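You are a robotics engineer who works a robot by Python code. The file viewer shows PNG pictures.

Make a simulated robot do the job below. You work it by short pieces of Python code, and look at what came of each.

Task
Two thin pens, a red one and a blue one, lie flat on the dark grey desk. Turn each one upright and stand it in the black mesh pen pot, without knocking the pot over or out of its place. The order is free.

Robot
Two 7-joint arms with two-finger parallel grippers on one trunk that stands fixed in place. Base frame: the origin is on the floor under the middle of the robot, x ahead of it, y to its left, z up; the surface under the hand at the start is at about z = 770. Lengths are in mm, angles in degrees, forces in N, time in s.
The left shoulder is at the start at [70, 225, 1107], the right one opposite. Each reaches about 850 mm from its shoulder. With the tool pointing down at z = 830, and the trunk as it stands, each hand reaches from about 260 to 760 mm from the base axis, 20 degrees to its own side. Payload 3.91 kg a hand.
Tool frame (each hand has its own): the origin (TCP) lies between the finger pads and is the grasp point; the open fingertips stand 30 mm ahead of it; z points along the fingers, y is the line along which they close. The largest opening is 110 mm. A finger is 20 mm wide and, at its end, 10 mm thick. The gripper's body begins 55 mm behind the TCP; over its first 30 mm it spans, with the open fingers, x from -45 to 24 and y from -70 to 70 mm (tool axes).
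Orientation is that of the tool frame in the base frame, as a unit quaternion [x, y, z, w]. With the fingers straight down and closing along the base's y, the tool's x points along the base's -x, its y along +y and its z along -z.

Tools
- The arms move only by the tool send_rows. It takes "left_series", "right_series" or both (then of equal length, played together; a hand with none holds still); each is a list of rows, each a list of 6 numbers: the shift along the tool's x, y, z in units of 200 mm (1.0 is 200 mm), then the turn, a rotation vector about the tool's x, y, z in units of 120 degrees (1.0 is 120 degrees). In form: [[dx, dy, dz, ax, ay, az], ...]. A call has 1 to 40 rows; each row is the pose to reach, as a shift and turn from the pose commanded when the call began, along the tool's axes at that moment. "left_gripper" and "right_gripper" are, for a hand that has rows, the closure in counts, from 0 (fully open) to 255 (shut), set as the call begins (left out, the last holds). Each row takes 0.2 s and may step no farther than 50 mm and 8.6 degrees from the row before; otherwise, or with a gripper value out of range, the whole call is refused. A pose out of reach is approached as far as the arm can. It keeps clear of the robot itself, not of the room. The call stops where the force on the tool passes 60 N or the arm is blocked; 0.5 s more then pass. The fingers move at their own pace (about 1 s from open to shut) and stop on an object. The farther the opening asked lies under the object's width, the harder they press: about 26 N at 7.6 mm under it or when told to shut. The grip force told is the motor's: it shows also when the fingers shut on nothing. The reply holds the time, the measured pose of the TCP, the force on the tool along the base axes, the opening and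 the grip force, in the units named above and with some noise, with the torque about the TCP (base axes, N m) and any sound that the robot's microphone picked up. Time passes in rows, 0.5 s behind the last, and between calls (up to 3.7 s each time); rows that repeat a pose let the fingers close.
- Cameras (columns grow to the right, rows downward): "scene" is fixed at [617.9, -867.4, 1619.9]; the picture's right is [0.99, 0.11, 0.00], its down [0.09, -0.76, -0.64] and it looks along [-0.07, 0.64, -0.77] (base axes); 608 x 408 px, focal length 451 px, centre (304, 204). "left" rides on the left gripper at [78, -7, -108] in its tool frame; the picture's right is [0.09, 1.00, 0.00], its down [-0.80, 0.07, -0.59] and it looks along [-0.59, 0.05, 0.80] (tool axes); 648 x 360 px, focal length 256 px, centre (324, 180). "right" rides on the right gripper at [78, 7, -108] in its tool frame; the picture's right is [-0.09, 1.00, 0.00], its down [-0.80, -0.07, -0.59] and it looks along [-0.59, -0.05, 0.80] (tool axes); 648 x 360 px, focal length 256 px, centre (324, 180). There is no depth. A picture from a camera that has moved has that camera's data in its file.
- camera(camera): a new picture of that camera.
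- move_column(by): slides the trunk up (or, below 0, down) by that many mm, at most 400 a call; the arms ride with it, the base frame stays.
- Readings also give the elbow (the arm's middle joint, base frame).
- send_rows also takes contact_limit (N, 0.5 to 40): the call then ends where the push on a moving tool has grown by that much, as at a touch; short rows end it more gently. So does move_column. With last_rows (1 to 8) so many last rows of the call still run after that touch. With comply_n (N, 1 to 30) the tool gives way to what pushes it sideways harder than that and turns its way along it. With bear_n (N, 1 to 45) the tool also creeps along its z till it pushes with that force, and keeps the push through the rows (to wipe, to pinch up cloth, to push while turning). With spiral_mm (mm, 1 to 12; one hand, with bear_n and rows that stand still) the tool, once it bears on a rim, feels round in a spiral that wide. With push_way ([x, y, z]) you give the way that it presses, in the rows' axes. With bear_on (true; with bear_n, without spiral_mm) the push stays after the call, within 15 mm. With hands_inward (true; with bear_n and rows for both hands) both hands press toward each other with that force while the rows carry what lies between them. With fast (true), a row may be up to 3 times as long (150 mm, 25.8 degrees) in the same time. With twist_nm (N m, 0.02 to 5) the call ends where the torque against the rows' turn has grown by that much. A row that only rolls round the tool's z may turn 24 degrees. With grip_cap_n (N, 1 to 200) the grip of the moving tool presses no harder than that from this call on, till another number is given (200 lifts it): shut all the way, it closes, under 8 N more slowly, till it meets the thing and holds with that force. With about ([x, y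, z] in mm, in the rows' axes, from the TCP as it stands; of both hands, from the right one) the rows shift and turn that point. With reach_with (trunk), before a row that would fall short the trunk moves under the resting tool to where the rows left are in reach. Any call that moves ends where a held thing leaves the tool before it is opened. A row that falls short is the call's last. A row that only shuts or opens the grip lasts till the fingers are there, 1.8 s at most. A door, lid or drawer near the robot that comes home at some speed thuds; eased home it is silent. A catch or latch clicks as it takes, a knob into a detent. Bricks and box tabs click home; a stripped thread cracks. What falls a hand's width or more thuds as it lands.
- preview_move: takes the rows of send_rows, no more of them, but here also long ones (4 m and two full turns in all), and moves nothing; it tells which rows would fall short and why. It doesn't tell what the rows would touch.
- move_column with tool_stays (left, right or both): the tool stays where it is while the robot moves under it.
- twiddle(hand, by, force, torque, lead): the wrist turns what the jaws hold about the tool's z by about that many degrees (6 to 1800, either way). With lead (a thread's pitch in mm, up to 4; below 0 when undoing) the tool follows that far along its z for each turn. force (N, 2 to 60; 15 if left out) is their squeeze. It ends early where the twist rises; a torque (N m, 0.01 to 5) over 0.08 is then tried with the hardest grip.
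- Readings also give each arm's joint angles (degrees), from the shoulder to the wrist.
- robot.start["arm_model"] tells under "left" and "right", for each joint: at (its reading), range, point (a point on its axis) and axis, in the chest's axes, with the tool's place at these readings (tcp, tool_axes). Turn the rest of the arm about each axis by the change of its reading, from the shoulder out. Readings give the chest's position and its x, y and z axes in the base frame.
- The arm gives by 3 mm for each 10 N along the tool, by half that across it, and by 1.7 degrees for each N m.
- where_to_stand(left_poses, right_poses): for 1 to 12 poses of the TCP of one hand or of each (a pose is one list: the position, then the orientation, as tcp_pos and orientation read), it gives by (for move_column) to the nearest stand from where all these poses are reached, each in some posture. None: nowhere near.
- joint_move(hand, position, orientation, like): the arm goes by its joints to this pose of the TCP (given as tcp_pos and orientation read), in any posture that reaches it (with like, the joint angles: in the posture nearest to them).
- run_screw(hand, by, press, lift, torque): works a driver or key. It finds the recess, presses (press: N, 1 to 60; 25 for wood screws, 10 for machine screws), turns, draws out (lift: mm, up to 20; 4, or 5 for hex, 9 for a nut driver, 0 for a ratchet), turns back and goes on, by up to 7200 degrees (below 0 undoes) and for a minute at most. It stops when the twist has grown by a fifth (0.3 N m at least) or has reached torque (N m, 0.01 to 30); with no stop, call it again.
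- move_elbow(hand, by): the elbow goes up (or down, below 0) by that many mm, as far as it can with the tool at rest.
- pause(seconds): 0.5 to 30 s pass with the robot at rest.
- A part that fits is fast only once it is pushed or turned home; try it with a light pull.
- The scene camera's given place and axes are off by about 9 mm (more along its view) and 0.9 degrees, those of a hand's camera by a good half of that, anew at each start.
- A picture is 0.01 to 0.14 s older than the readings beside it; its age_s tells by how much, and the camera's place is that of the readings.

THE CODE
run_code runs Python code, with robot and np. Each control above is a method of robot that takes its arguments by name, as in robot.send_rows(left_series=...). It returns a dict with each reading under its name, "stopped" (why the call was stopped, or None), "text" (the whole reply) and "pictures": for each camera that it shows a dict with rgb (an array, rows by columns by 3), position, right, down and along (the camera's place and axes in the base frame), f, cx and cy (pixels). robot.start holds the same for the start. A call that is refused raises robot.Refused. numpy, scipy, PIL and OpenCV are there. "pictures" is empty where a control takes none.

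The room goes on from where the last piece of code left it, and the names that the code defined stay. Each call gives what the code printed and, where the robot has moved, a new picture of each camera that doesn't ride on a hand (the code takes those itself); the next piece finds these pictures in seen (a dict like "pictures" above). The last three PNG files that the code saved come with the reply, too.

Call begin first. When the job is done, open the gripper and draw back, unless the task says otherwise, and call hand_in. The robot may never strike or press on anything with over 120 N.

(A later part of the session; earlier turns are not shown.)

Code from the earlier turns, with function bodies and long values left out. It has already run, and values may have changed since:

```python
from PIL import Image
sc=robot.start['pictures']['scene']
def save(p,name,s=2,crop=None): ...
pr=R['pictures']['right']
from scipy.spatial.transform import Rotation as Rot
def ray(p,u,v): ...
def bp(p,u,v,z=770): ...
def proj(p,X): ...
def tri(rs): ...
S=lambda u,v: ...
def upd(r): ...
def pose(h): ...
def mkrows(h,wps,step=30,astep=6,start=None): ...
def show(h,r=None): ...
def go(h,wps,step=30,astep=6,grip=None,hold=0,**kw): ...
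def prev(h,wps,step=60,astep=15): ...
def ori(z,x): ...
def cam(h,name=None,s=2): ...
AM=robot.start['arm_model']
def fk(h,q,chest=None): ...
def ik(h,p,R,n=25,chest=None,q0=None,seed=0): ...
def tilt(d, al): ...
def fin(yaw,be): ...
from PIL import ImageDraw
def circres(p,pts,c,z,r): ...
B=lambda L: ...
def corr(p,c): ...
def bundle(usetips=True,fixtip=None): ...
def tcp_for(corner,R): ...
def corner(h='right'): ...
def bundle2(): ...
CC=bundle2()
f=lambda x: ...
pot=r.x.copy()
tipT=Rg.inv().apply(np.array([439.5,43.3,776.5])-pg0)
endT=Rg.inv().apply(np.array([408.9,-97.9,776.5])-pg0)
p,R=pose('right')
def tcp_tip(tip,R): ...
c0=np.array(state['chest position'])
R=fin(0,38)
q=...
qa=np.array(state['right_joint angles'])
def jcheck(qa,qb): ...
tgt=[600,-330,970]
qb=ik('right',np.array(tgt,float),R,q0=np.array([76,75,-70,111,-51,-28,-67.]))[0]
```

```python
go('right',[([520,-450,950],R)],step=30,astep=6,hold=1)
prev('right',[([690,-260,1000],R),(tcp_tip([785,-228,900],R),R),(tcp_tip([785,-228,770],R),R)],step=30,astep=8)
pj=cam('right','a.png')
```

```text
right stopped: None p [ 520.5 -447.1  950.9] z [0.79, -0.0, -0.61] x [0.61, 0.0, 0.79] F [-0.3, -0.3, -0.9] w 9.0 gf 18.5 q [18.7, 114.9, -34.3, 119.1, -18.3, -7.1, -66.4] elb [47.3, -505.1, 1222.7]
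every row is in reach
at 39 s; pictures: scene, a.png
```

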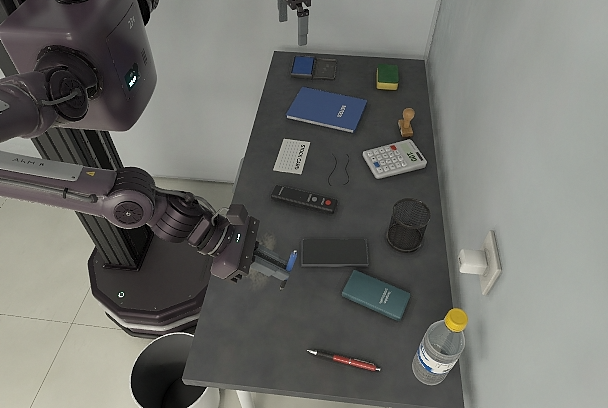

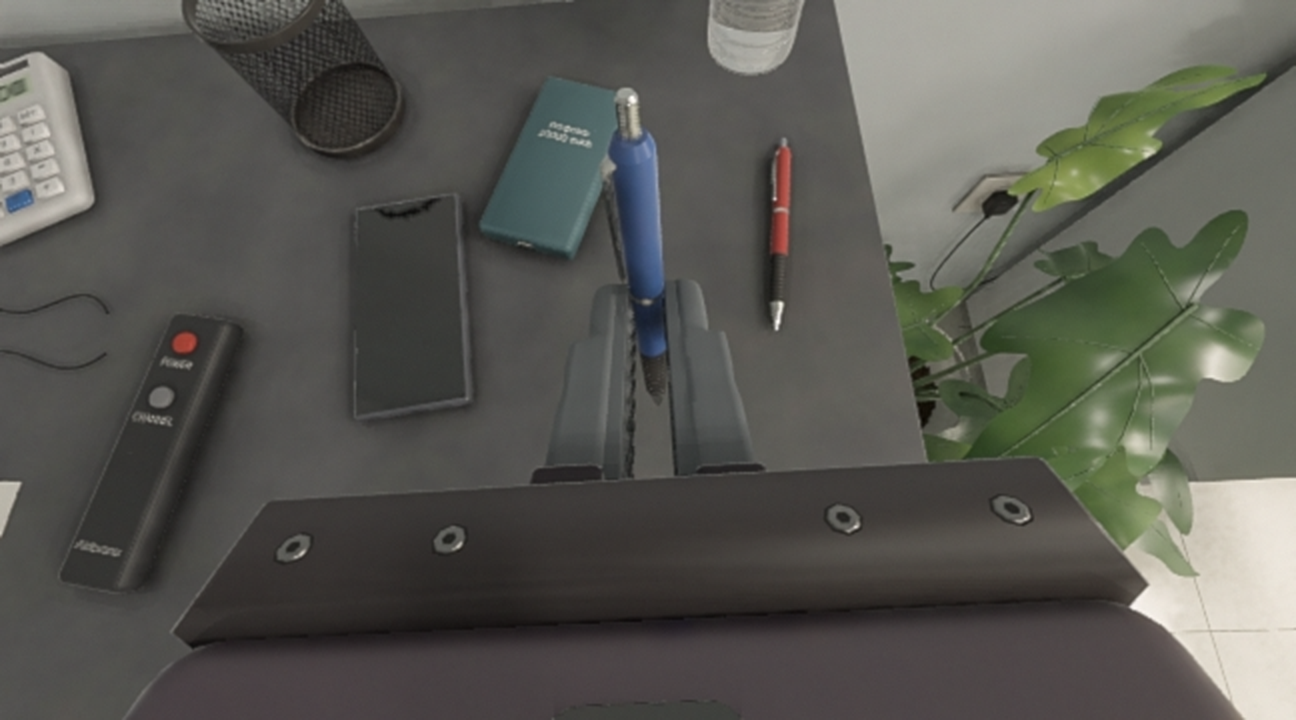

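```python
go('right',[([680,-260,990],R),(tcp_tip([720,-228,890],R),R)],step=25,astep=6,hold=2)
pk=cam('right','a.png')
p,R_=pose('right'); print('tip',p+R_.apply(tipT))
def overlay(p,name,s=4,crop=(220,30,430,260),pot_=None,extra=()):
    P=pot if pot_ is None else pot_
    im=Image.fromarray(np.asarray(p['rgb']).astype('uint8')).crop(crop); im=im.resize((im.width*s,im.height*s),Image.LANCZOS); d=ImageDraw.Draw(im)
    for z in (771,P[2]):
        for a in np.linspace(0,2*np.pi,36,endpoint=False):
            u,v=(proj(p,[P[0]+P[3]*np.cos(a),P[1]+P[3]*np.sin(a),z])-crop[:2])*s; d.ellipse([u-2,v-2,u+2,v+2],fill=(0,255,0))
    for X in extra:
        u,v=(proj(p,X)-crop[:2])*s; d.ellipse([u-3,v-3,u+3,v+3],fill=(255,255,0))
    im.save(name)
overlay(corr(pk,CC),'b.png')
prev('right',[(tcp_tip([785,-228,890],R),R),(tcp_tip([785,-228,770],R),R)],step=20,astep=8)
```

```text
right stopped: None p [ 712.3 -228.5  982. ] z [0.79, 0.0, -0.62] x [0.62, 0.0, 0.79] F [-0.4, -0.3, -0.1] w 9.0 gf 18.5 q [-53.3, 145.1, 43.3, 90.0, -34.2, -12.7, -36.1] elb [281.8, -387.7, 1244.7]
tip [ 718.7 -228.6  890.2]
right hand would fall short: row 4, 5, 6, 7, 8, 9, 10 (row 4: joint 1, 2 at its end (1 is at the shoulder); short by 17.0 mm and 0.0 degrees; another posture of the arm reaches the last pose; with reach_with the robot looks for a place from which the rows are in reach)
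at 42 s; pictures: scene, a.png, b.png
```

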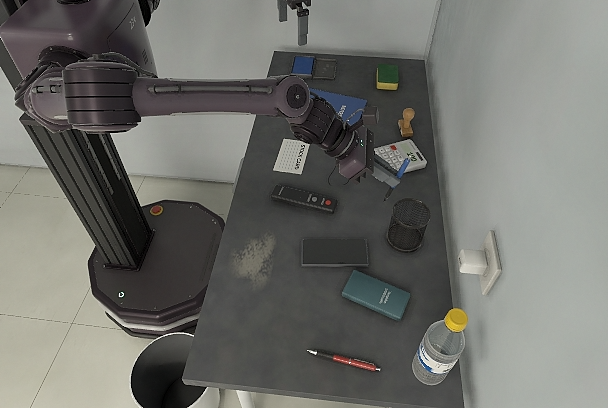

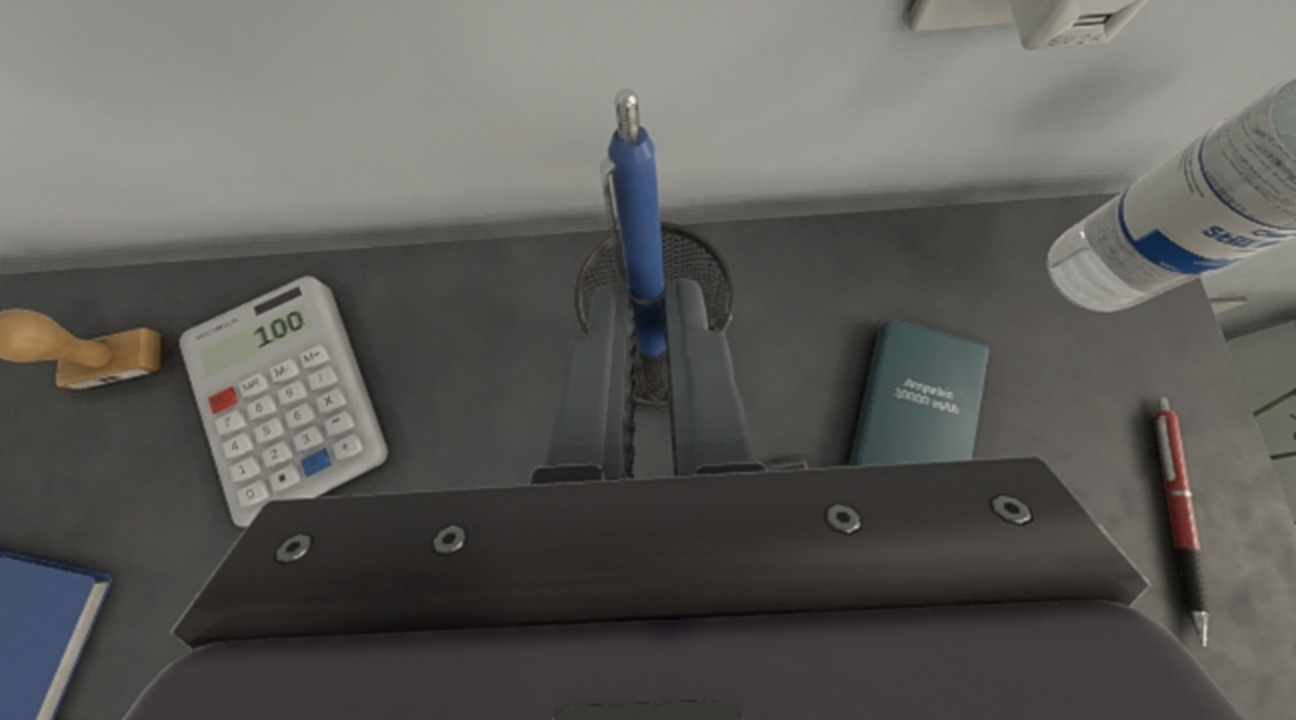

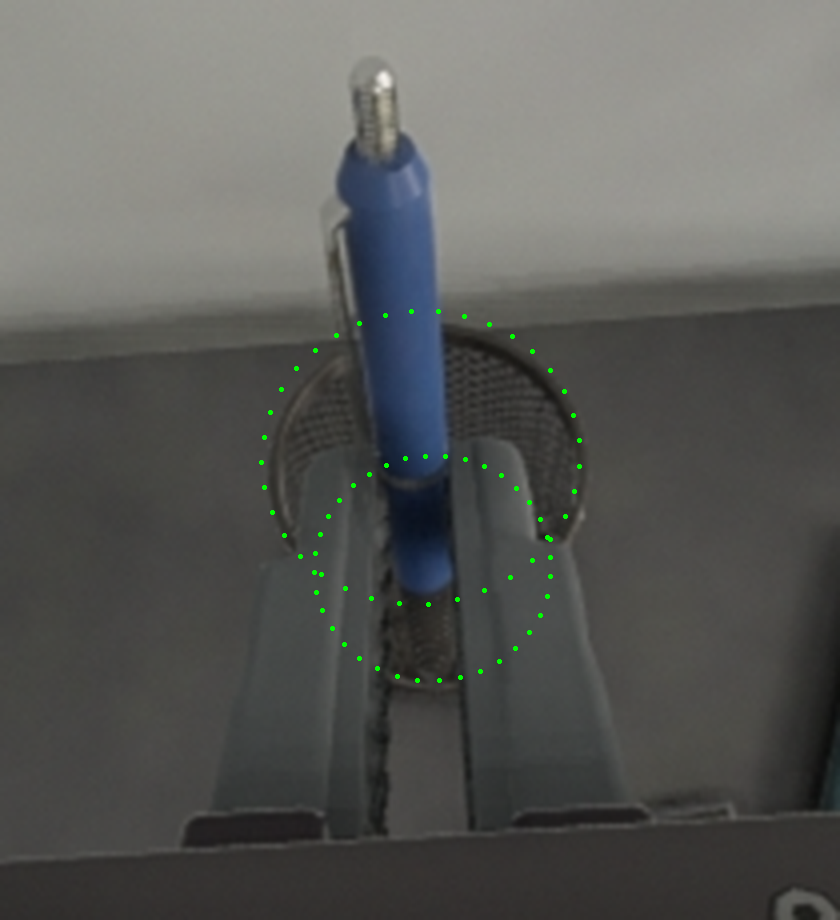

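```python
go('right',[([660,-270,985],R),([520,-450,950],R)],step=30,astep=6,hold=1)
r=upd(robot.move_elbow(hand='right',by=-110)); show('right')
prev('right',[([600,-380,950],R),([690,-260,985],R),(tcp_tip([785,-228,890],R),R),(tcp_tip([785,-228,770],R),R)],step=25,astep=8)
```

```text
right stopped: None p [ 520.8 -451.1  950. ] z [0.79, 0.0, -0.62] x [0.62, 0.0, 0.79] F [-0.4, 0.2, 0.1] w 9.0 gf 18.3 q [-22.8, 68.6, 39.4, 115.1, -58.2, -19.7, -89.6] elb [44.5, -509.0, 1014.0]
right stopped: None p [ 521.1 -450.9  950. ] z [0.79, 0.0, -0.62] x [0.62, 0.0, 0.79] F [-0.1, -0.7, 0.0] w 9.0 gf 17.8 q [6.1, 46.0, 34.0, 111.8, -81.7, -34.5, -100.3] elb [108.1, -446.6, 907.3]
every row is in reach
at 47 s; pictures: scene
```

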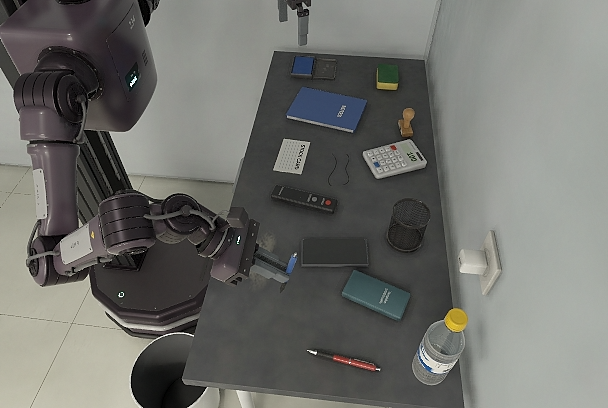

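```python
go('right',[([600,-380,960],R),([690,-260,985],R),(tcp_tip([780,-229,892],R),R)],step=25,astep=6,hold=2)
pk2=cam('right','a.png')
p,R_=pose('right'); print('tip',p+R_.apply(tipT))
overlay(corr(pk2,CC),'b.png',crop=(220,30,430,280),extra=[p+R_.apply(tipT)])
prev('right',[(tcp_tip([780,-228,770],R),R)],step=10,astep=8)
```

```text
right stopped: None p [ 773.  -228.6  984.3] z [0.79, 0.0, -0.62] x [0.62, 0.0, 0.79] F [0.3, 0.4, 0.3] w 9.0 gf 18.1 q [63.5, 26.8, -31.7, 68.6, -51.4, -52.3, -105.2] elb [321.8, -351.1, 998.2]
tip [ 779.4 -228.7  892.5]
every row is in reach
at 51 s; pictures: scene, a.png, b.png
```

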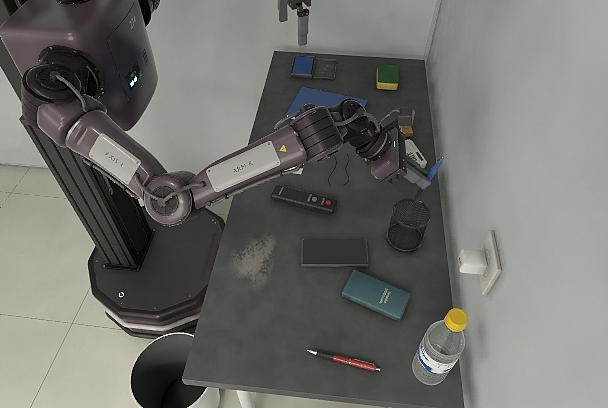

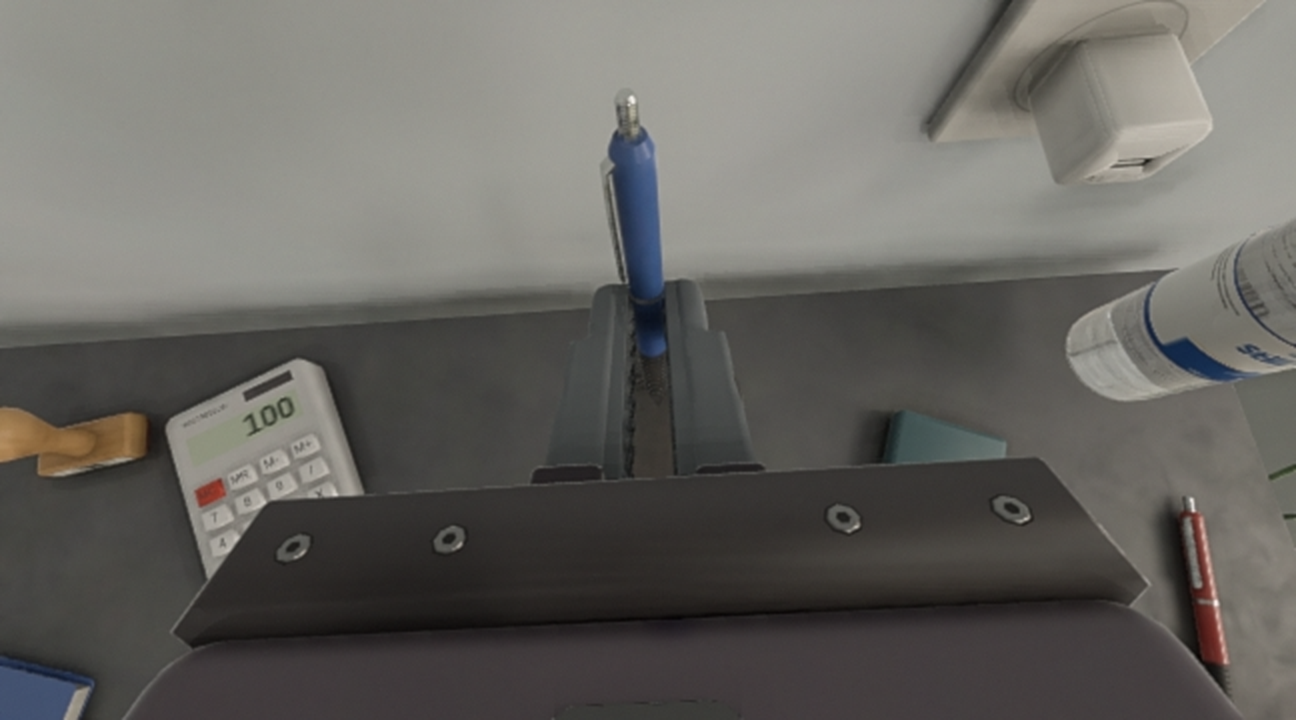

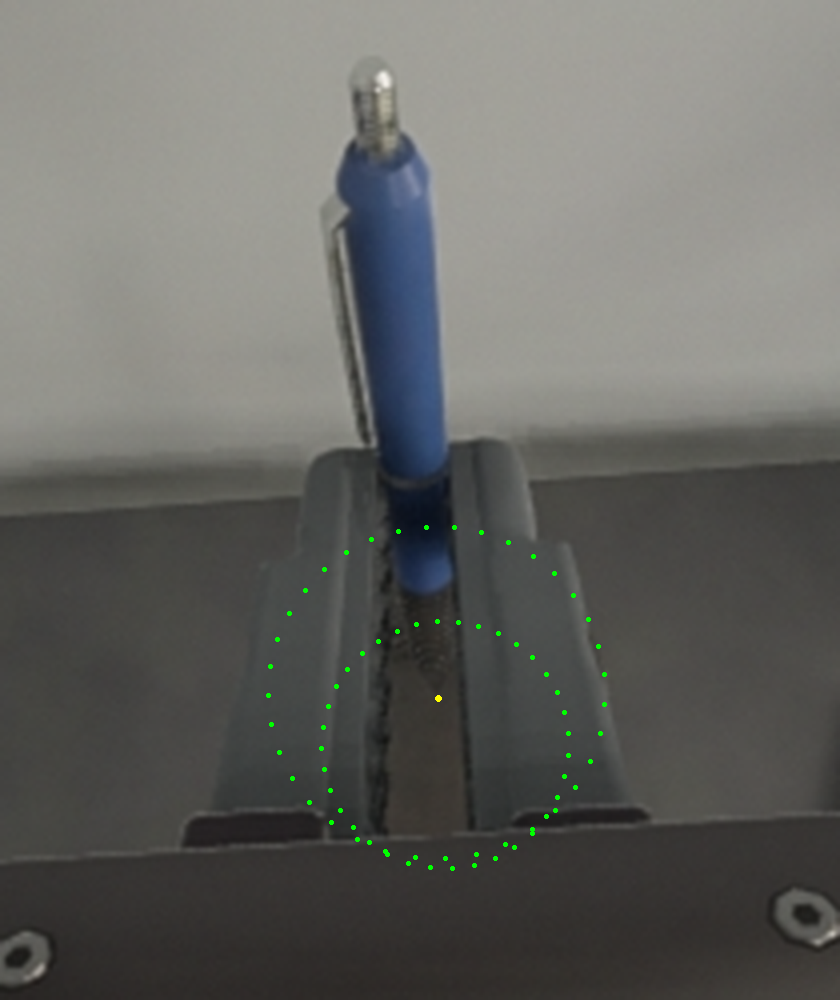

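```python
go('right',[(tcp_tip([785,-229,850],R),R),(tcp_tip([785,-229,808],R),R)],step=5,hold=1,contact_limit=2.5)
pk3=cam('right')
p,R_=pose('right'); print('tip',p+R_.apply(tipT))
overlay(corr(pk3,CC),'b.png',crop=(220,30,430,280),extra=[p+R_.apply(tipT)])
s=cam('scene'); save(s,'a.png',7,(340,140,470,270))
```

```text
right stopped: None p [ 777.9 -228.7  901. ] z [0.79, -0.01, -0.61] x [0.61, -0.0, 0.79] F [0.5, 0.5, 0.9] w 9.0 gf 18.4 q [57.7, 29.0, -39.9, 67.5, -37.8, -45.9, -108.9] elb [304.4, -358.2, 976.2]
tip [ 784.5 -228.8  809.2]
at 56 s; pictures: scene, b.png, a.png
```

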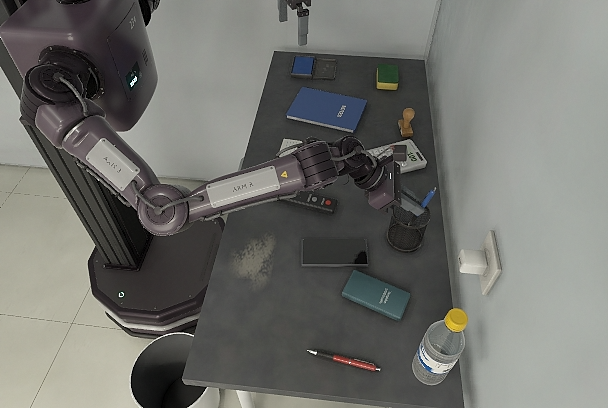

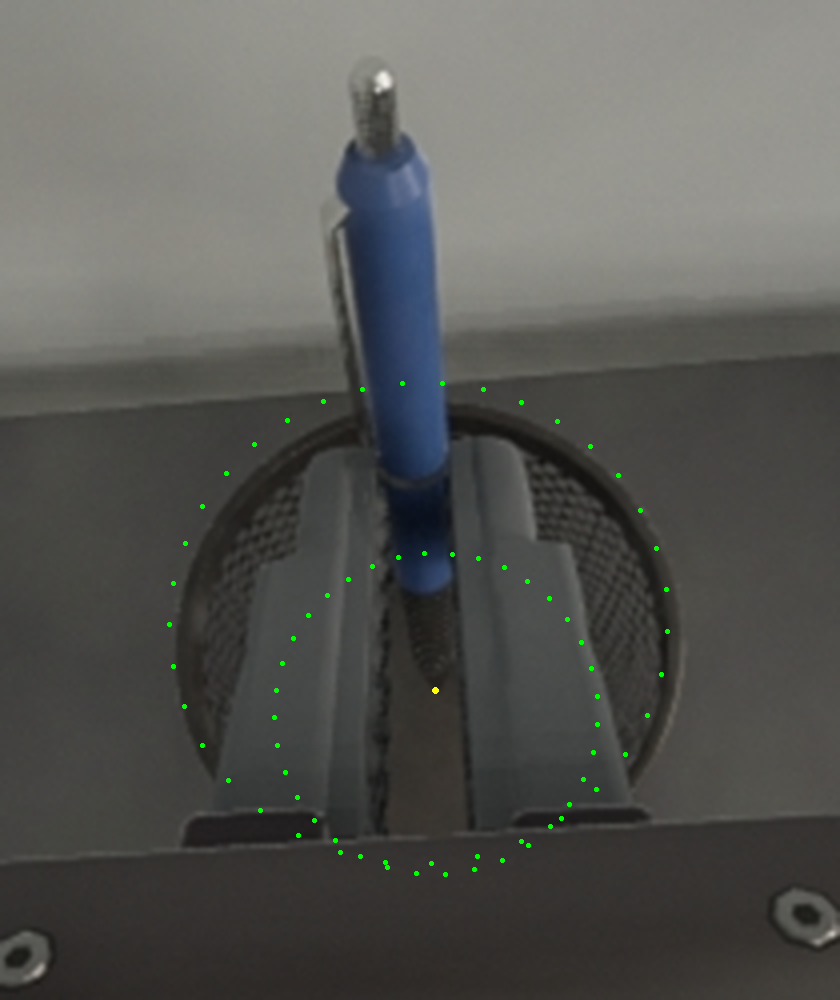

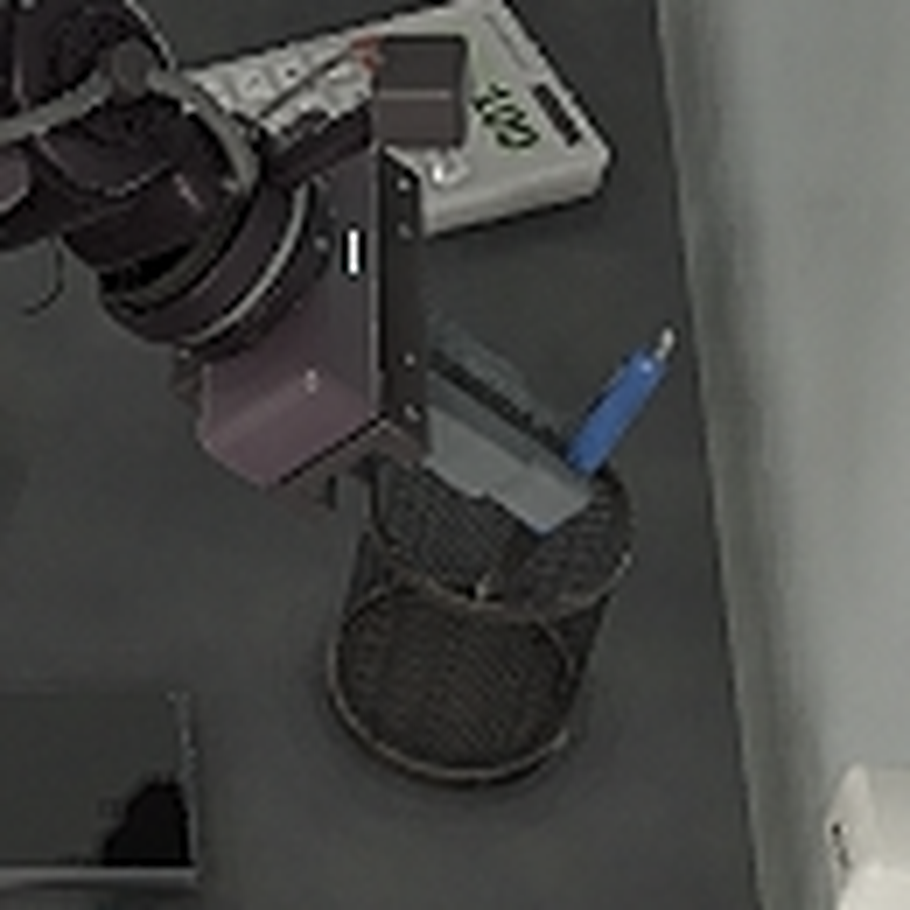

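```python
pot=np.array([784.3,-229.7,866,41.3])
go('right',[(tcp_tip([785,-229.7,782],R),R)],step=3,hold=1,contact_limit=2.5)
p,R_=pose('right'); print('tip',p+R_.apply(tipT))
go('right',[(tcp_tip([785,-229.7,771],R),R)],step=0.7,contact_limit=2)
p,R_=pose('right'); print('tip',p+R_.apply(tipT))
r=upd(robot.pause(seconds=0.6)); print(r.get('right_mean force'))
pk4=cam('right')
overlay(corr(pk4,CC),'b.png',crop=(220,30,430,280),extra=[p+R_.apply(tipT)])
s=cam('scene'); save(s,'a.png',7,(340,140,470,270))
```

```text
right stopped: None p [ 780.  -228.9  873.8] z [0.79, 0.0, -0.62] x [0.62, 0.0, 0.79] F [0.2, 0.1, -1.0] w 9.0 gf 17.7 q [56.4, 29.1, -42.3, 65.7, -34.0, -42.9, -110.5] elb [300.9, -360.5, 969.6]
tip [ 786.4 -228.9  782. ]
right stopped: None p [ 777.6 -230.6  863.1] z [0.79, 0.0, -0.62] x [0.62, 0.0, 0.79] F [-0.7, 0.5, -0.1] w 9.0 gf 18.4 q [55.4, 29.5, -43.1, 65.8, -32.7, -42.2, -110.7] elb [300.1, -361.8, 968.4]
tip [ 784.  -230.6  771.3]
[0.42, 0.32, 0.09]
at 63 s; pictures: scene, b.png, a.png
```

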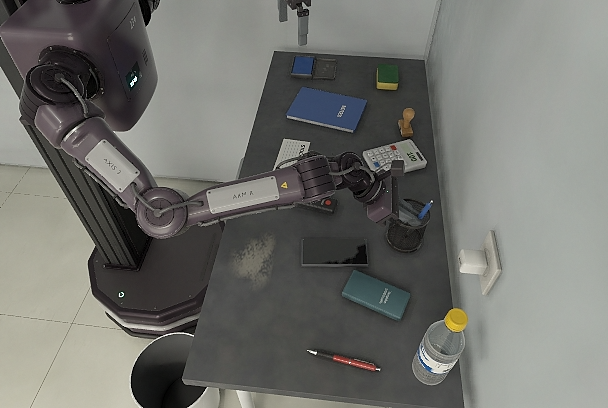

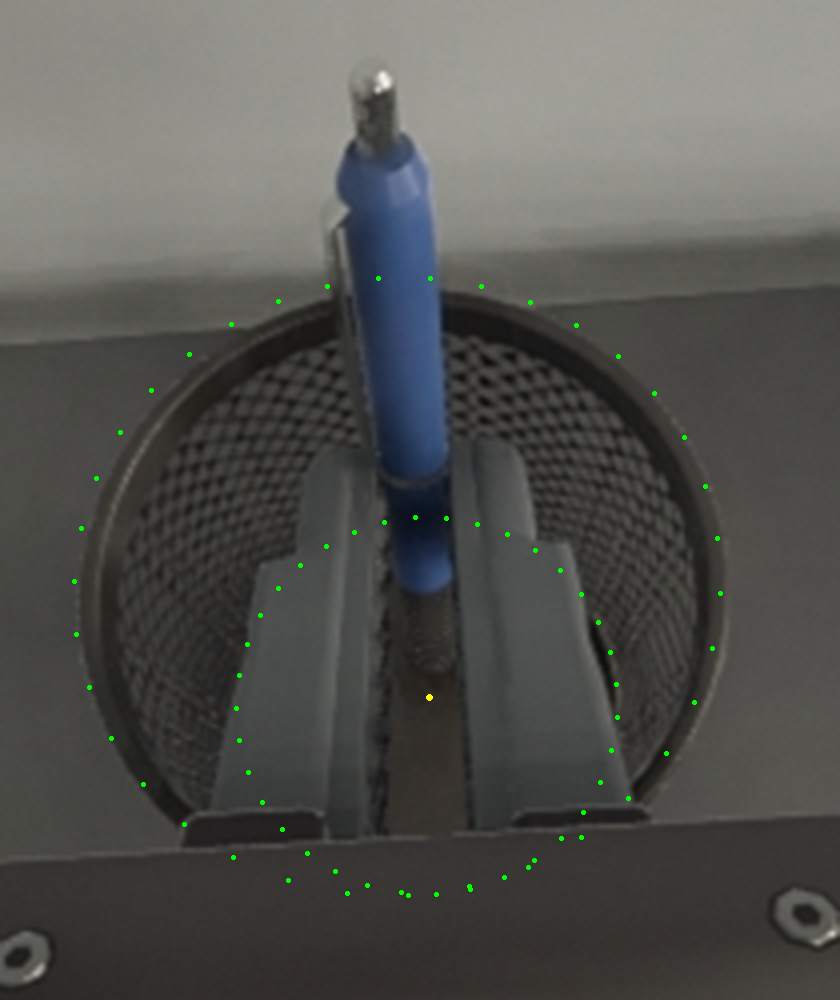

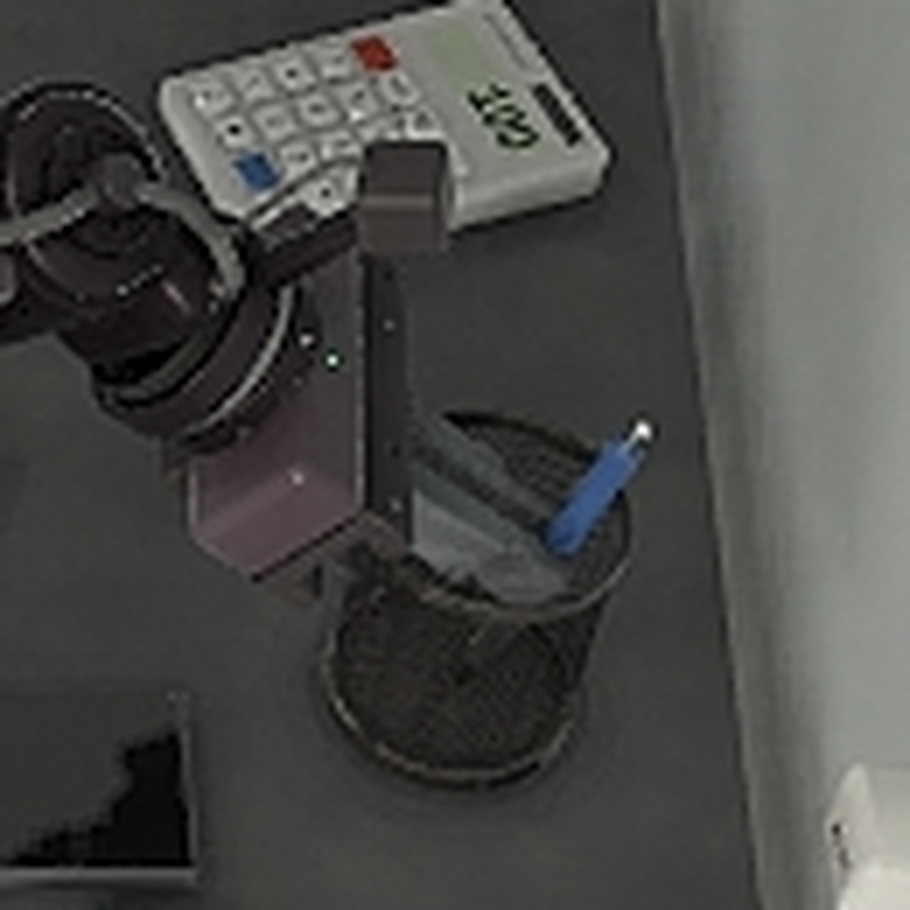

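```python
r=upd(robot.send_rows(right_series=[[0]*6]*6,right_gripper=217)); show('right')
pk5=cam('right'); overlay(corr(pk5,CC),'b.png',crop=(220,0,430,250))
s=cam('scene'); save(s,'a.png',7,(340,140,470,270))
```

```text
right stopped: None p [ 777.9 -230.4  863.1] z [0.79, -0.0, -0.62] x [0.62, -0.0, 0.79] F [0.2, 0.5, 0.5] w 16.7 gf 0.0 q [55.5, 29.3, -43.1, 65.8, -32.4, -42.7, -110.4] elb [299.4, -360.0, 966.8]
at 64 s; pictures: scene, b.png, a.png
```

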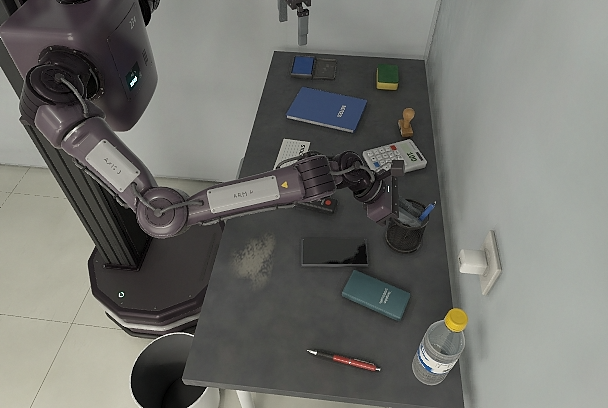

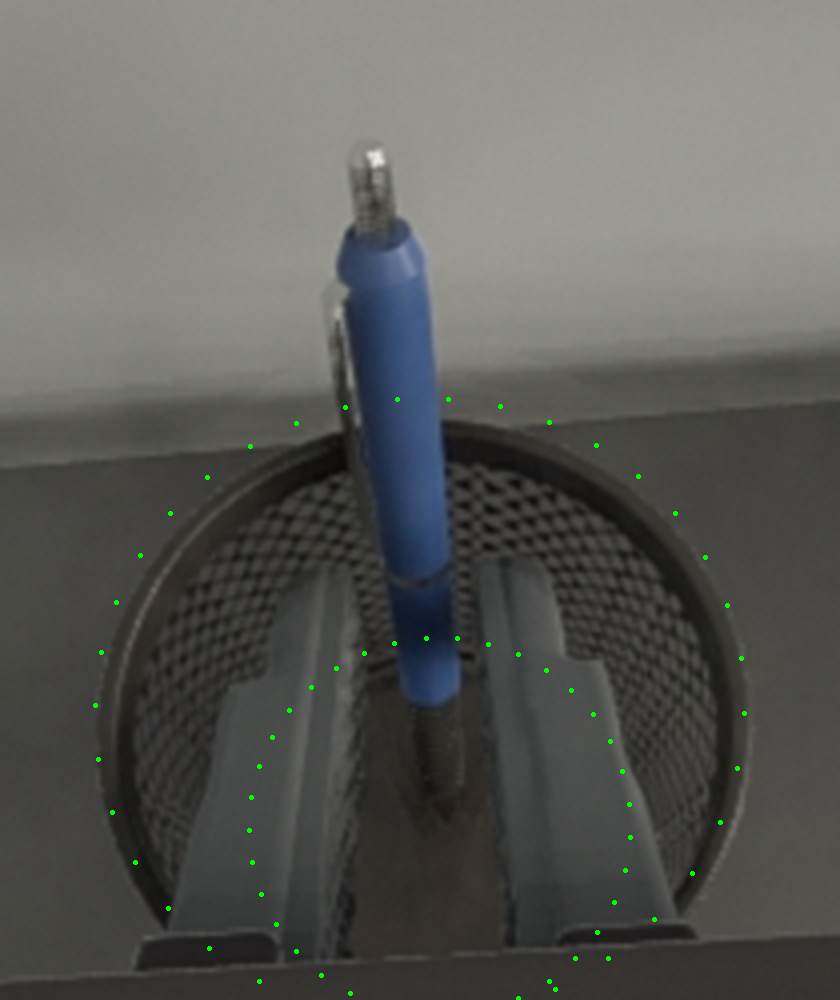

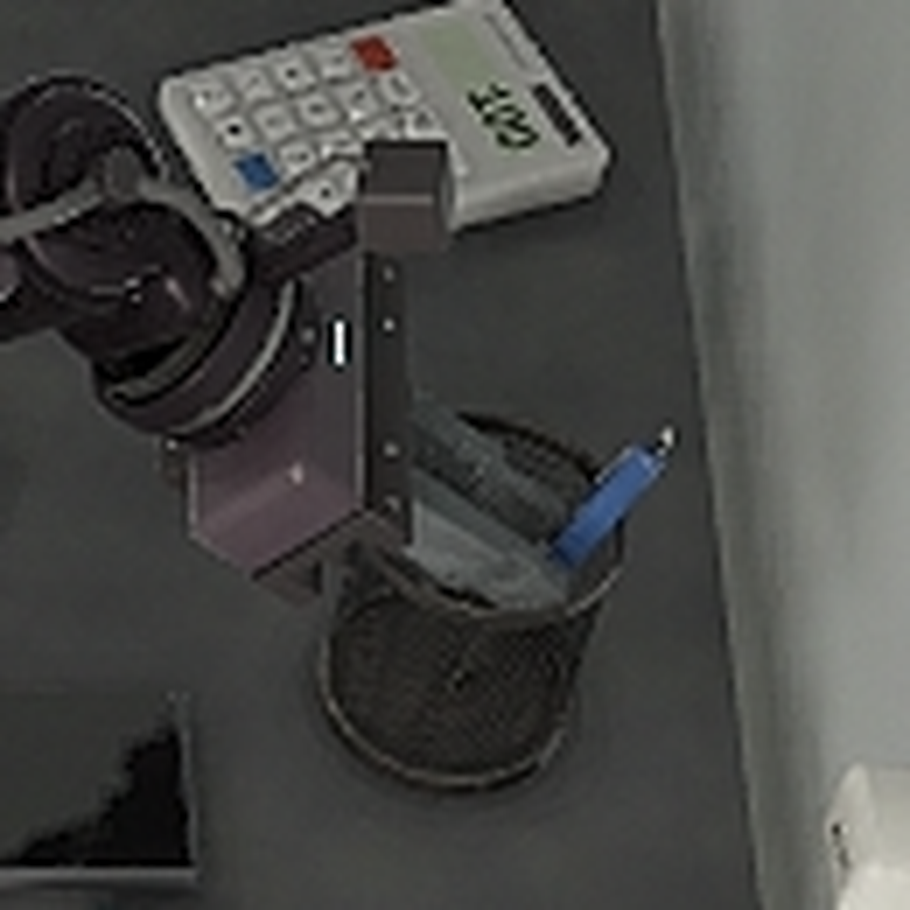

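```python
p,R_=pose('right')
go('right',[(p+[-2,0,12],None),(p+[-22,0,50],None),(p+[-70,0,100],None)],step=5,hold=2)
pk6=cam('right','c.png'); overlay(corr(pk6,CC),'b.png',crop=(220,0,430,250))
s=cam('scene'); 
a=np.hstack([np.asarray(sc['rgb'])[180:265,370:455],np.asarray(s['rgb'])[180:265,370:455]]); save({'rgb':a},'a.png',7)
```

```text
right stopped: None p [ 708.  -231.5  964.1] z [0.79, -0.01, -0.62] x [0.62, -0.01, 0.79] F [1.1, 0.0, 0.9] w 16.8 gf 0.0 q [53.2, 33.3, -27.8, 86.8, -60.1, -55.4, -93.1] elb [284.7, -379.9, 967.3]
at 70 s; pictures: scene, c.png, b.png, a.png
```

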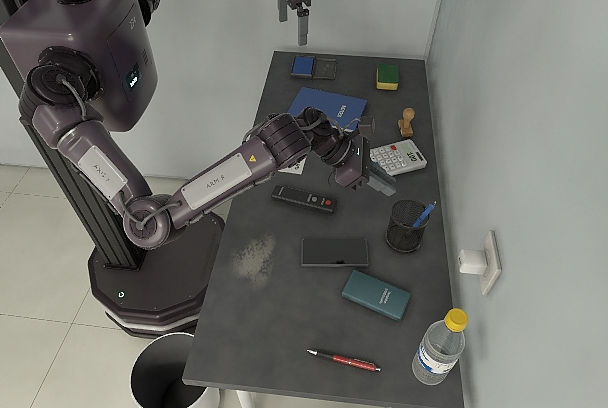

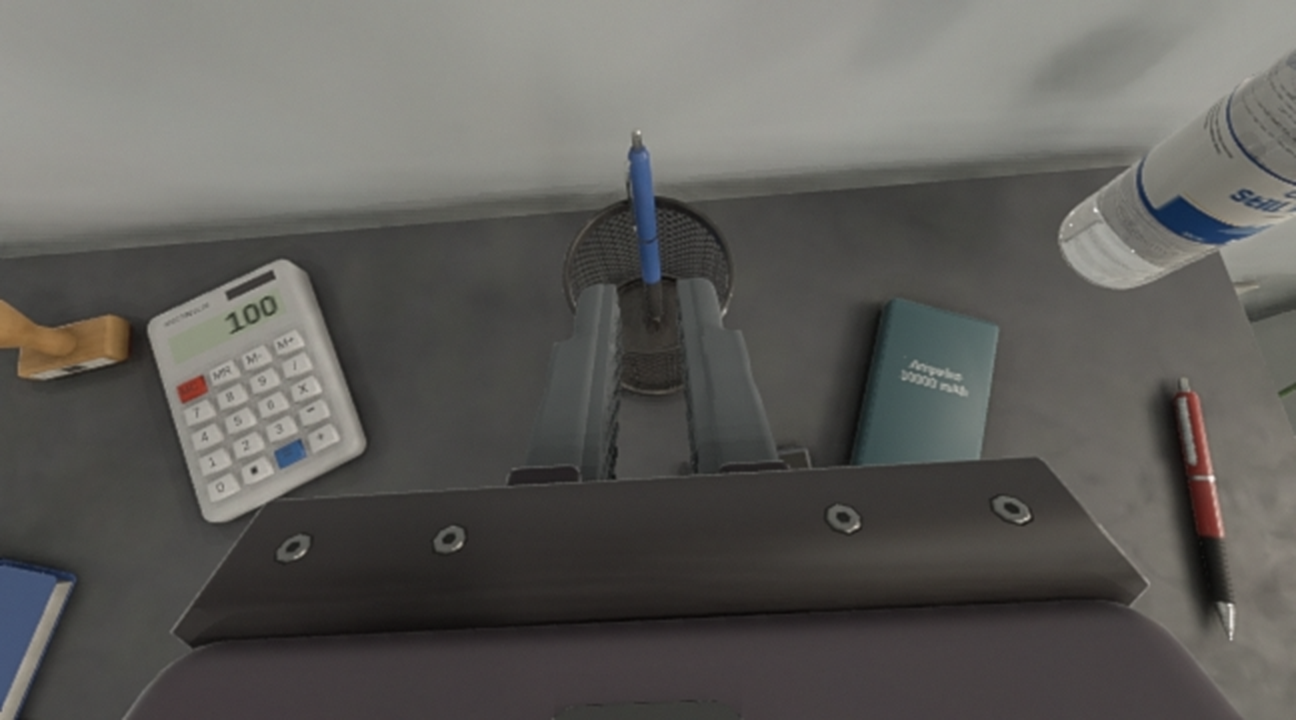

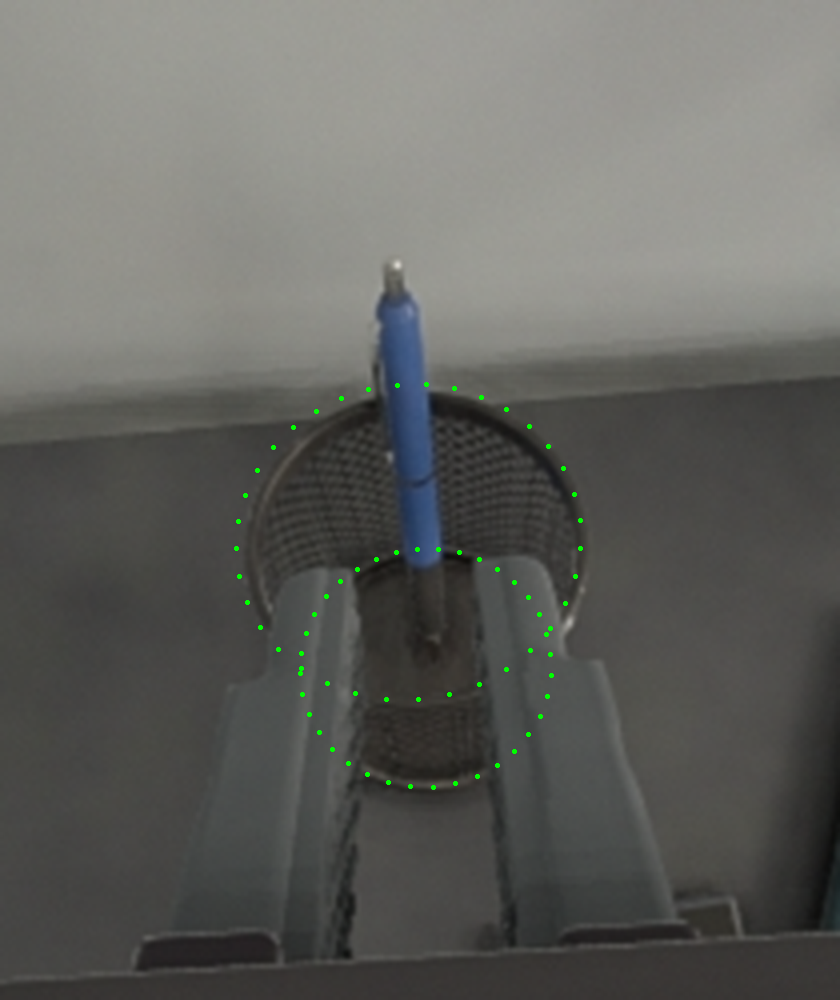

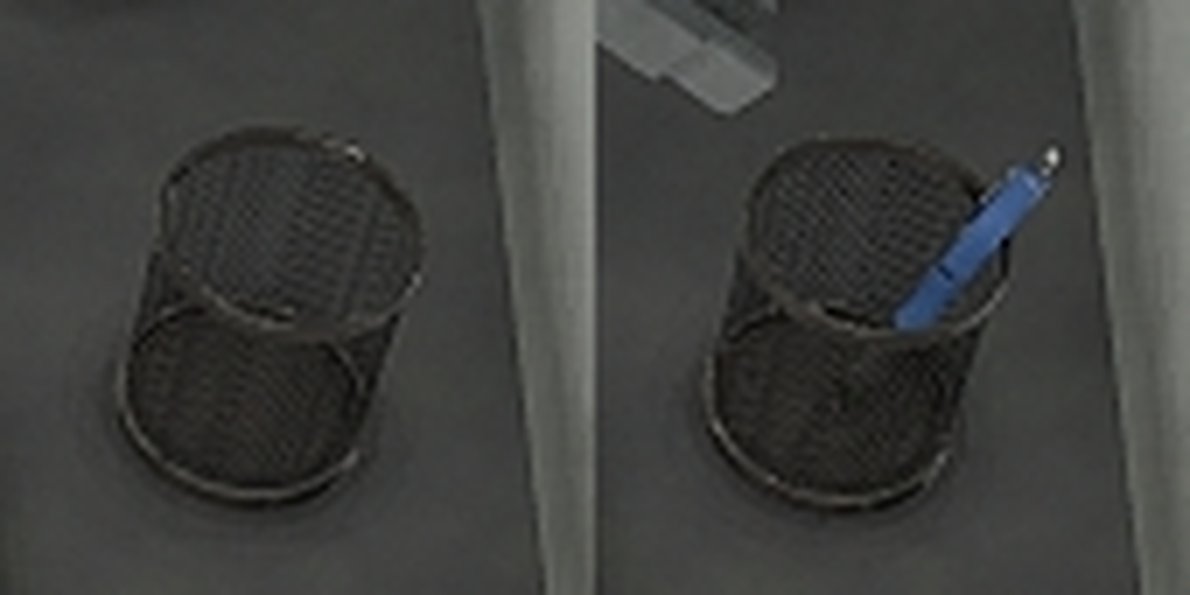

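```python
q6=corr(pk6,CC); print('red tip',bp(q6,1231/2,640/2,775.5),'end',bp(q6,1183/2,377/2,775.5))
qj=corr(pj,CC); print('red tip',bp(qj,777/2,330/2,775.5),'end',bp(qj,784/2,138/2,775.5))
print('dust',[bp(corr(pr,CC),u/2,v/2).round().tolist() for u,v in ((640,170),(740,60),(820,155),(720,188))])
print('phone',[bp(qj,u/2,v/2,778).round().tolist() for u,v in ((355,418),(470,402))],'bank',[bp(qj,u/2,v/2,780).round().tolist() for u,v in ((481,230),(572,258))],'edge',bp(qj,925/2,455/2),bp(qj,836/2,5/2))
rg=np.array(AM['right']['range'])
def best(p,R,seeds):
    out=[]
    for s in seeds:
        for q in ik('right',np.array(p,float),R,q0=np.array(s,float)):
            out.append((round(float(np.minimum(q-rg[:,0],rg[:,1]-q).min())),np.round(q).astype(int).tolist()))
    return max(out) if out else None
seeds=[[80,60,-80,80,-50,0,a] for a in (-120,0,120)]
dR=np.array([.988,-.152,0])
for al in (25,32): print('grasp1',al,best(tcp_for([625,-532,771],tilt(dR,al)),tilt(dR,al),seeds))
for c in ([530,-420],[520,-330]):
  for ang in range(-90,180,30):
    d=np.array([np.cos(np.radians(ang)),np.sin(np.radians(ang)),0]); cc=np.array(c+[771.])
    print(c,ang,'place',best(tcp_for(cc-d*40,tilt(d,28)),tilt(d,28),seeds),'regrasp',best(tcp_for(cc+d*12,tilt(-d,28)),tilt(-d,28),seeds))
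```

```text
red tip [ 588.5 -520.9  775.5] end [ 728.9 -544.3  775.5]
red tip [ 588.3 -522.4  775.5] end [ 729.5 -544.3  775.5]
dust [[472.0, -400.0, 770.0], [395.0, -315.0, 770.0], [472.0, -244.0, 770.0], [494.0, -330.0, 770.0]]
phone [[548.0, -261.0, 778.0], [554.0, -332.0, 778.0]] bank [[671.0, -334.0, 780.0], [645.0, -395.0, 780.0]] edge [ 507.6 -599.4  770. ] [ 852.4 -600.8  770. ]
grasp1 25 (25, [79, 61, -84, 57, -59, -4, 93])
grasp1 32 (32, [66, 67, -69, 67, -52, -10, 91])
[530, -420] -90 place (8, [111, 33, -139, 83, -76, 2, -135]) regrasp (16, [100, 54, -126, 55, -68, 48, 3])
[530, -420] -60 place (10, [111, 52, -130, 101, -73, -19, -162]) regrasp None
[530, -420] -30 place (16, [73, 76, -82, 110, -68, -31, 148]) regrasp None
[530, -420] 0 place (32, [40, 87, -52, 109, -52, -15, 106]) regrasp None
[530, -420] 30 place (31, [49, 87, -60, 97, -53, 7, 70]) regrasp None
[530, -420] 60 place (20, [86, 76, -97, 75, -64, 26, 33]) regrasp (2, [105, 24, -145, 61, -80, 22, -122])
[530, -420] 90 place (15, [100, 51, -132, 47, -68, 55, -1]) regrasp (8, [110, 37, -137, 82, -76, -1, -139])
[530, -420] 120 place None regrasp (3, [109, 54, -129, 97, -71, -19, -169])
[530, -420] 150 place None regrasp (17, [73, 74, -82, 104, -67, -30, 144])
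[520, -330] -90 place (7, [112, 20, -140, 88, -74, 10, -121]) regrasp (18, [97, 61, -113, 76, -66, 34, 19])
[520, -330] -60 place (11, [113, 36, -134, 106, -73, -12, -144]) regrasp (11, [103, 40, -136, 59, -69, 55, -13])
[520, -330] -30 place (2, [88, 64, -100, 116, -75, -34, 170]) regrasp None
[520, -330] 0 place (25, [59, 80, -70, 119, -58, -25, 119]) regrasp None
[520, -330] 30 place (31, [52, 85, -63, 110, -53, -3, 82]) regrasp None
[520, -330] 60 place (24, [78, 78, -87, 93, -60, 17, 47]) regrasp (1, [109, 16, -146, 70, -77, 28, -108])
[520, -330] 90 place (17, [98, 60, -116, 71, -67, 37, 14]) regrasp (7, [112, 24, -140, 88, -75, 7, -124])
[520, -330] 120 place (4, [102, 35, -143, 50, -67, 64, -17]) regrasp (11, [112, 39, -132, 102, -73, -14, -150])
[520, -330] 150 place None regrasp (7, [88, 63, -99, 111, -73, -32, 165])
at 70 s; pictures: none, as the robot has not moved
```

```python
q0_=corr(pr,CC)
print('leaf tips',tri([ray(qj,1263/2,78/2),ray(q0_,258/2,437/2)]),tri([ray(qj,1240/2,213/2),ray(q0_,268/2,365/2)]),tri([ray(qj,1195/2,573/2),ray(q0_,162/2,62/2)]))
def best2(p,R,seeds,dz):
    out=[]
    for s in seeds:
        for q in ik('right',np.array(p,float),R,q0=np.array(s,float),chest=c0+[0,0,dz]):
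            out.append((round(float(np.minimum(q-rg[:,0],rg[:,1]-q).min())),np.round(q).astype(int).tolist()))
    return max(out) if out else None
print('grasp1 mid',best(tcp_for([648,-531,771],tilt(dR,30)),tilt(dR,30),seeds))
for dz in (0,60):
 for c in ([510,-460],[480,-480]):
  for ang in (80,95,110):
    d=np.array([np.cos(np.radians(ang)),np.sin(np.radians(ang)),0]); cc=np.array(c+[771.])
    print(dz,c,ang,'place',best2(tcp_for(cc-d*12,tilt(d,30)),tilt(d,30),seeds[1:2],dz),'regrasp',best2(tcp_for(cc+d*12,tilt(-d,30)),tilt(-d,30),seeds[:1],dz))
```

```text
leaf tips (array([ 793.1, -943.9,  727. ]), [1.0, 1.0]) (array([ 650. , -828.6,  770.4]), [0.0, 0.0]) (array([  379.3, -1081.5,   375.5]), [0.1, 0.1])
grasp1 mid (30, [72, 61, -75, 56, -54, -8, 89])
0 [510, -460] 80 place (16, [98, 63, -120, 57, -68, 45, 7]) regrasp (6, [109, 39, -140, 79, -78, 1, -135])
0 [510, -460] 95 place (8, [100, 50, -139, 46, -68, 62, -8]) regrasp (7, [110, 47, -135, 88, -77, -10, -146])
0 [510, -460] 110 place None regrasp (9, [109, 56, -129, 95, -75, -20, -162])
0 [480, -480] 80 place (13, [99, 69, -120, 60, -71, 44, 3]) regrasp (5, [112, 46, -140, 85, -79, -3, -135])
0 [480, -480] 95 place (9, [102, 56, -138, 49, -71, 59, -13]) regrasp (6, [112, 54, -135, 94, -78, -15, -148])
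0 [480, -480] 110 place None regrasp (7, [108, 65, -126, 100, -77, -25, -165])
60 [510, -460] 80 place (21, [85, 61, -114, 51, -63, 45, 6]) regrasp (7, [97, 39, -132, 72, -77, -6, -136])
60 [510, -460] 95 place (13, [89, 48, -134, 39, -62, 62, -7]) regrasp (10, [97, 47, -128, 82, -74, -17, -148])
60 [510, -460] 110 place None regrasp (8, [96, 56, -123, 90, -69, -26, -164])
60 [480, -480] 80 place (20, [85, 66, -113, 55, -64, 44, 3]) regrasp (7, [99, 46, -132, 80, -77, -10, -136])
60 [480, -480] 95 place (15, [89, 54, -132, 43, -65, 59, -12]) regrasp (9, [97, 55, -126, 88, -75, -21, -149])
60 [480, -480] 110 place (0, [86, 41, -147, 29, -68, 75, -29]) regrasp (5, [94, 64, -119, 95, -70, -30, -167])
at 70 s; pictures: none, as the robot has not moved
```

```python
def tiltB(d,al):  # leans toward d, camera on the high side
    return tilt(d,al)*Rot.from_euler('z',180,degrees=True)
def tcp_forB(c,R): return np.array(c,float)-R.apply([-10,0,30])
R1=tiltB(dR,30); g1=np.array([645,-531,771.])
for c,ang in (([520,-460],-90),([520,-460],-80),([490,-480],-85),([530,-430],-85),([550,-470],-90)):
    d=np.array([np.cos(np.radians(ang)),np.sin(np.radians(ang)),0]); cc=np.array(c+[771.])
    R2=tiltB(d,30); R3=tilt(-d,30); up=np.array([0,0,40.])
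    print(c,ang)
    prev('right',[([620,-480,900],R1),(tcp_forB(g1+up,R1),R1),(tcp_forB(g1,R1),R1),(tcp_forB(g1+up,R1),R1),(tcp_forB(cc-d*12+up,R2),R2),(tcp_forB(cc-d*12,R2),R2),(tcp_forB(cc-d*12+up,R2),R2),(tcp_for(cc+d*12+up,R3),R3),(tcp_for(cc+d*12,R3),R3)],step=45,astep=10)
```

```text
[520, -460] -90
every row is in reach
[520, -460] -80
every row is in reach
[490, -480] -85
every row is in reach
[530, -430] -85
every row is in reach
[550, -470] -90
every row is in reach
at 70 s; pictures: scene
```

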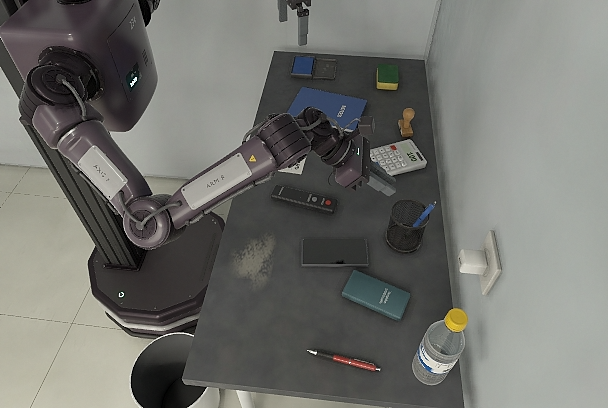

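```python
dR=np.array([.987,-.159,0]); R1=tiltB(dR,30)
go('right',[([640,-330,950],None),([620,-480,900],R1),(tcp_forB([635,-530,815],R1),R1)],grip=181,step=25,hold=2)
pm=cam('right','a.png')
```

```text
right stopped: None p [ 629.7 -529.9  844.1] z [0.49, -0.08, -0.87] x [0.86, -0.14, 0.5] F [-0.2, 0.0, 0.1] w 31.8 gf 0.1 q [53.3, 58.6, -33.6, 61.2, -68.4, -25.9, -100.2] elb [213.2, -476.4, 1022.3]
at 74 s; pictures: scene, a.png
```

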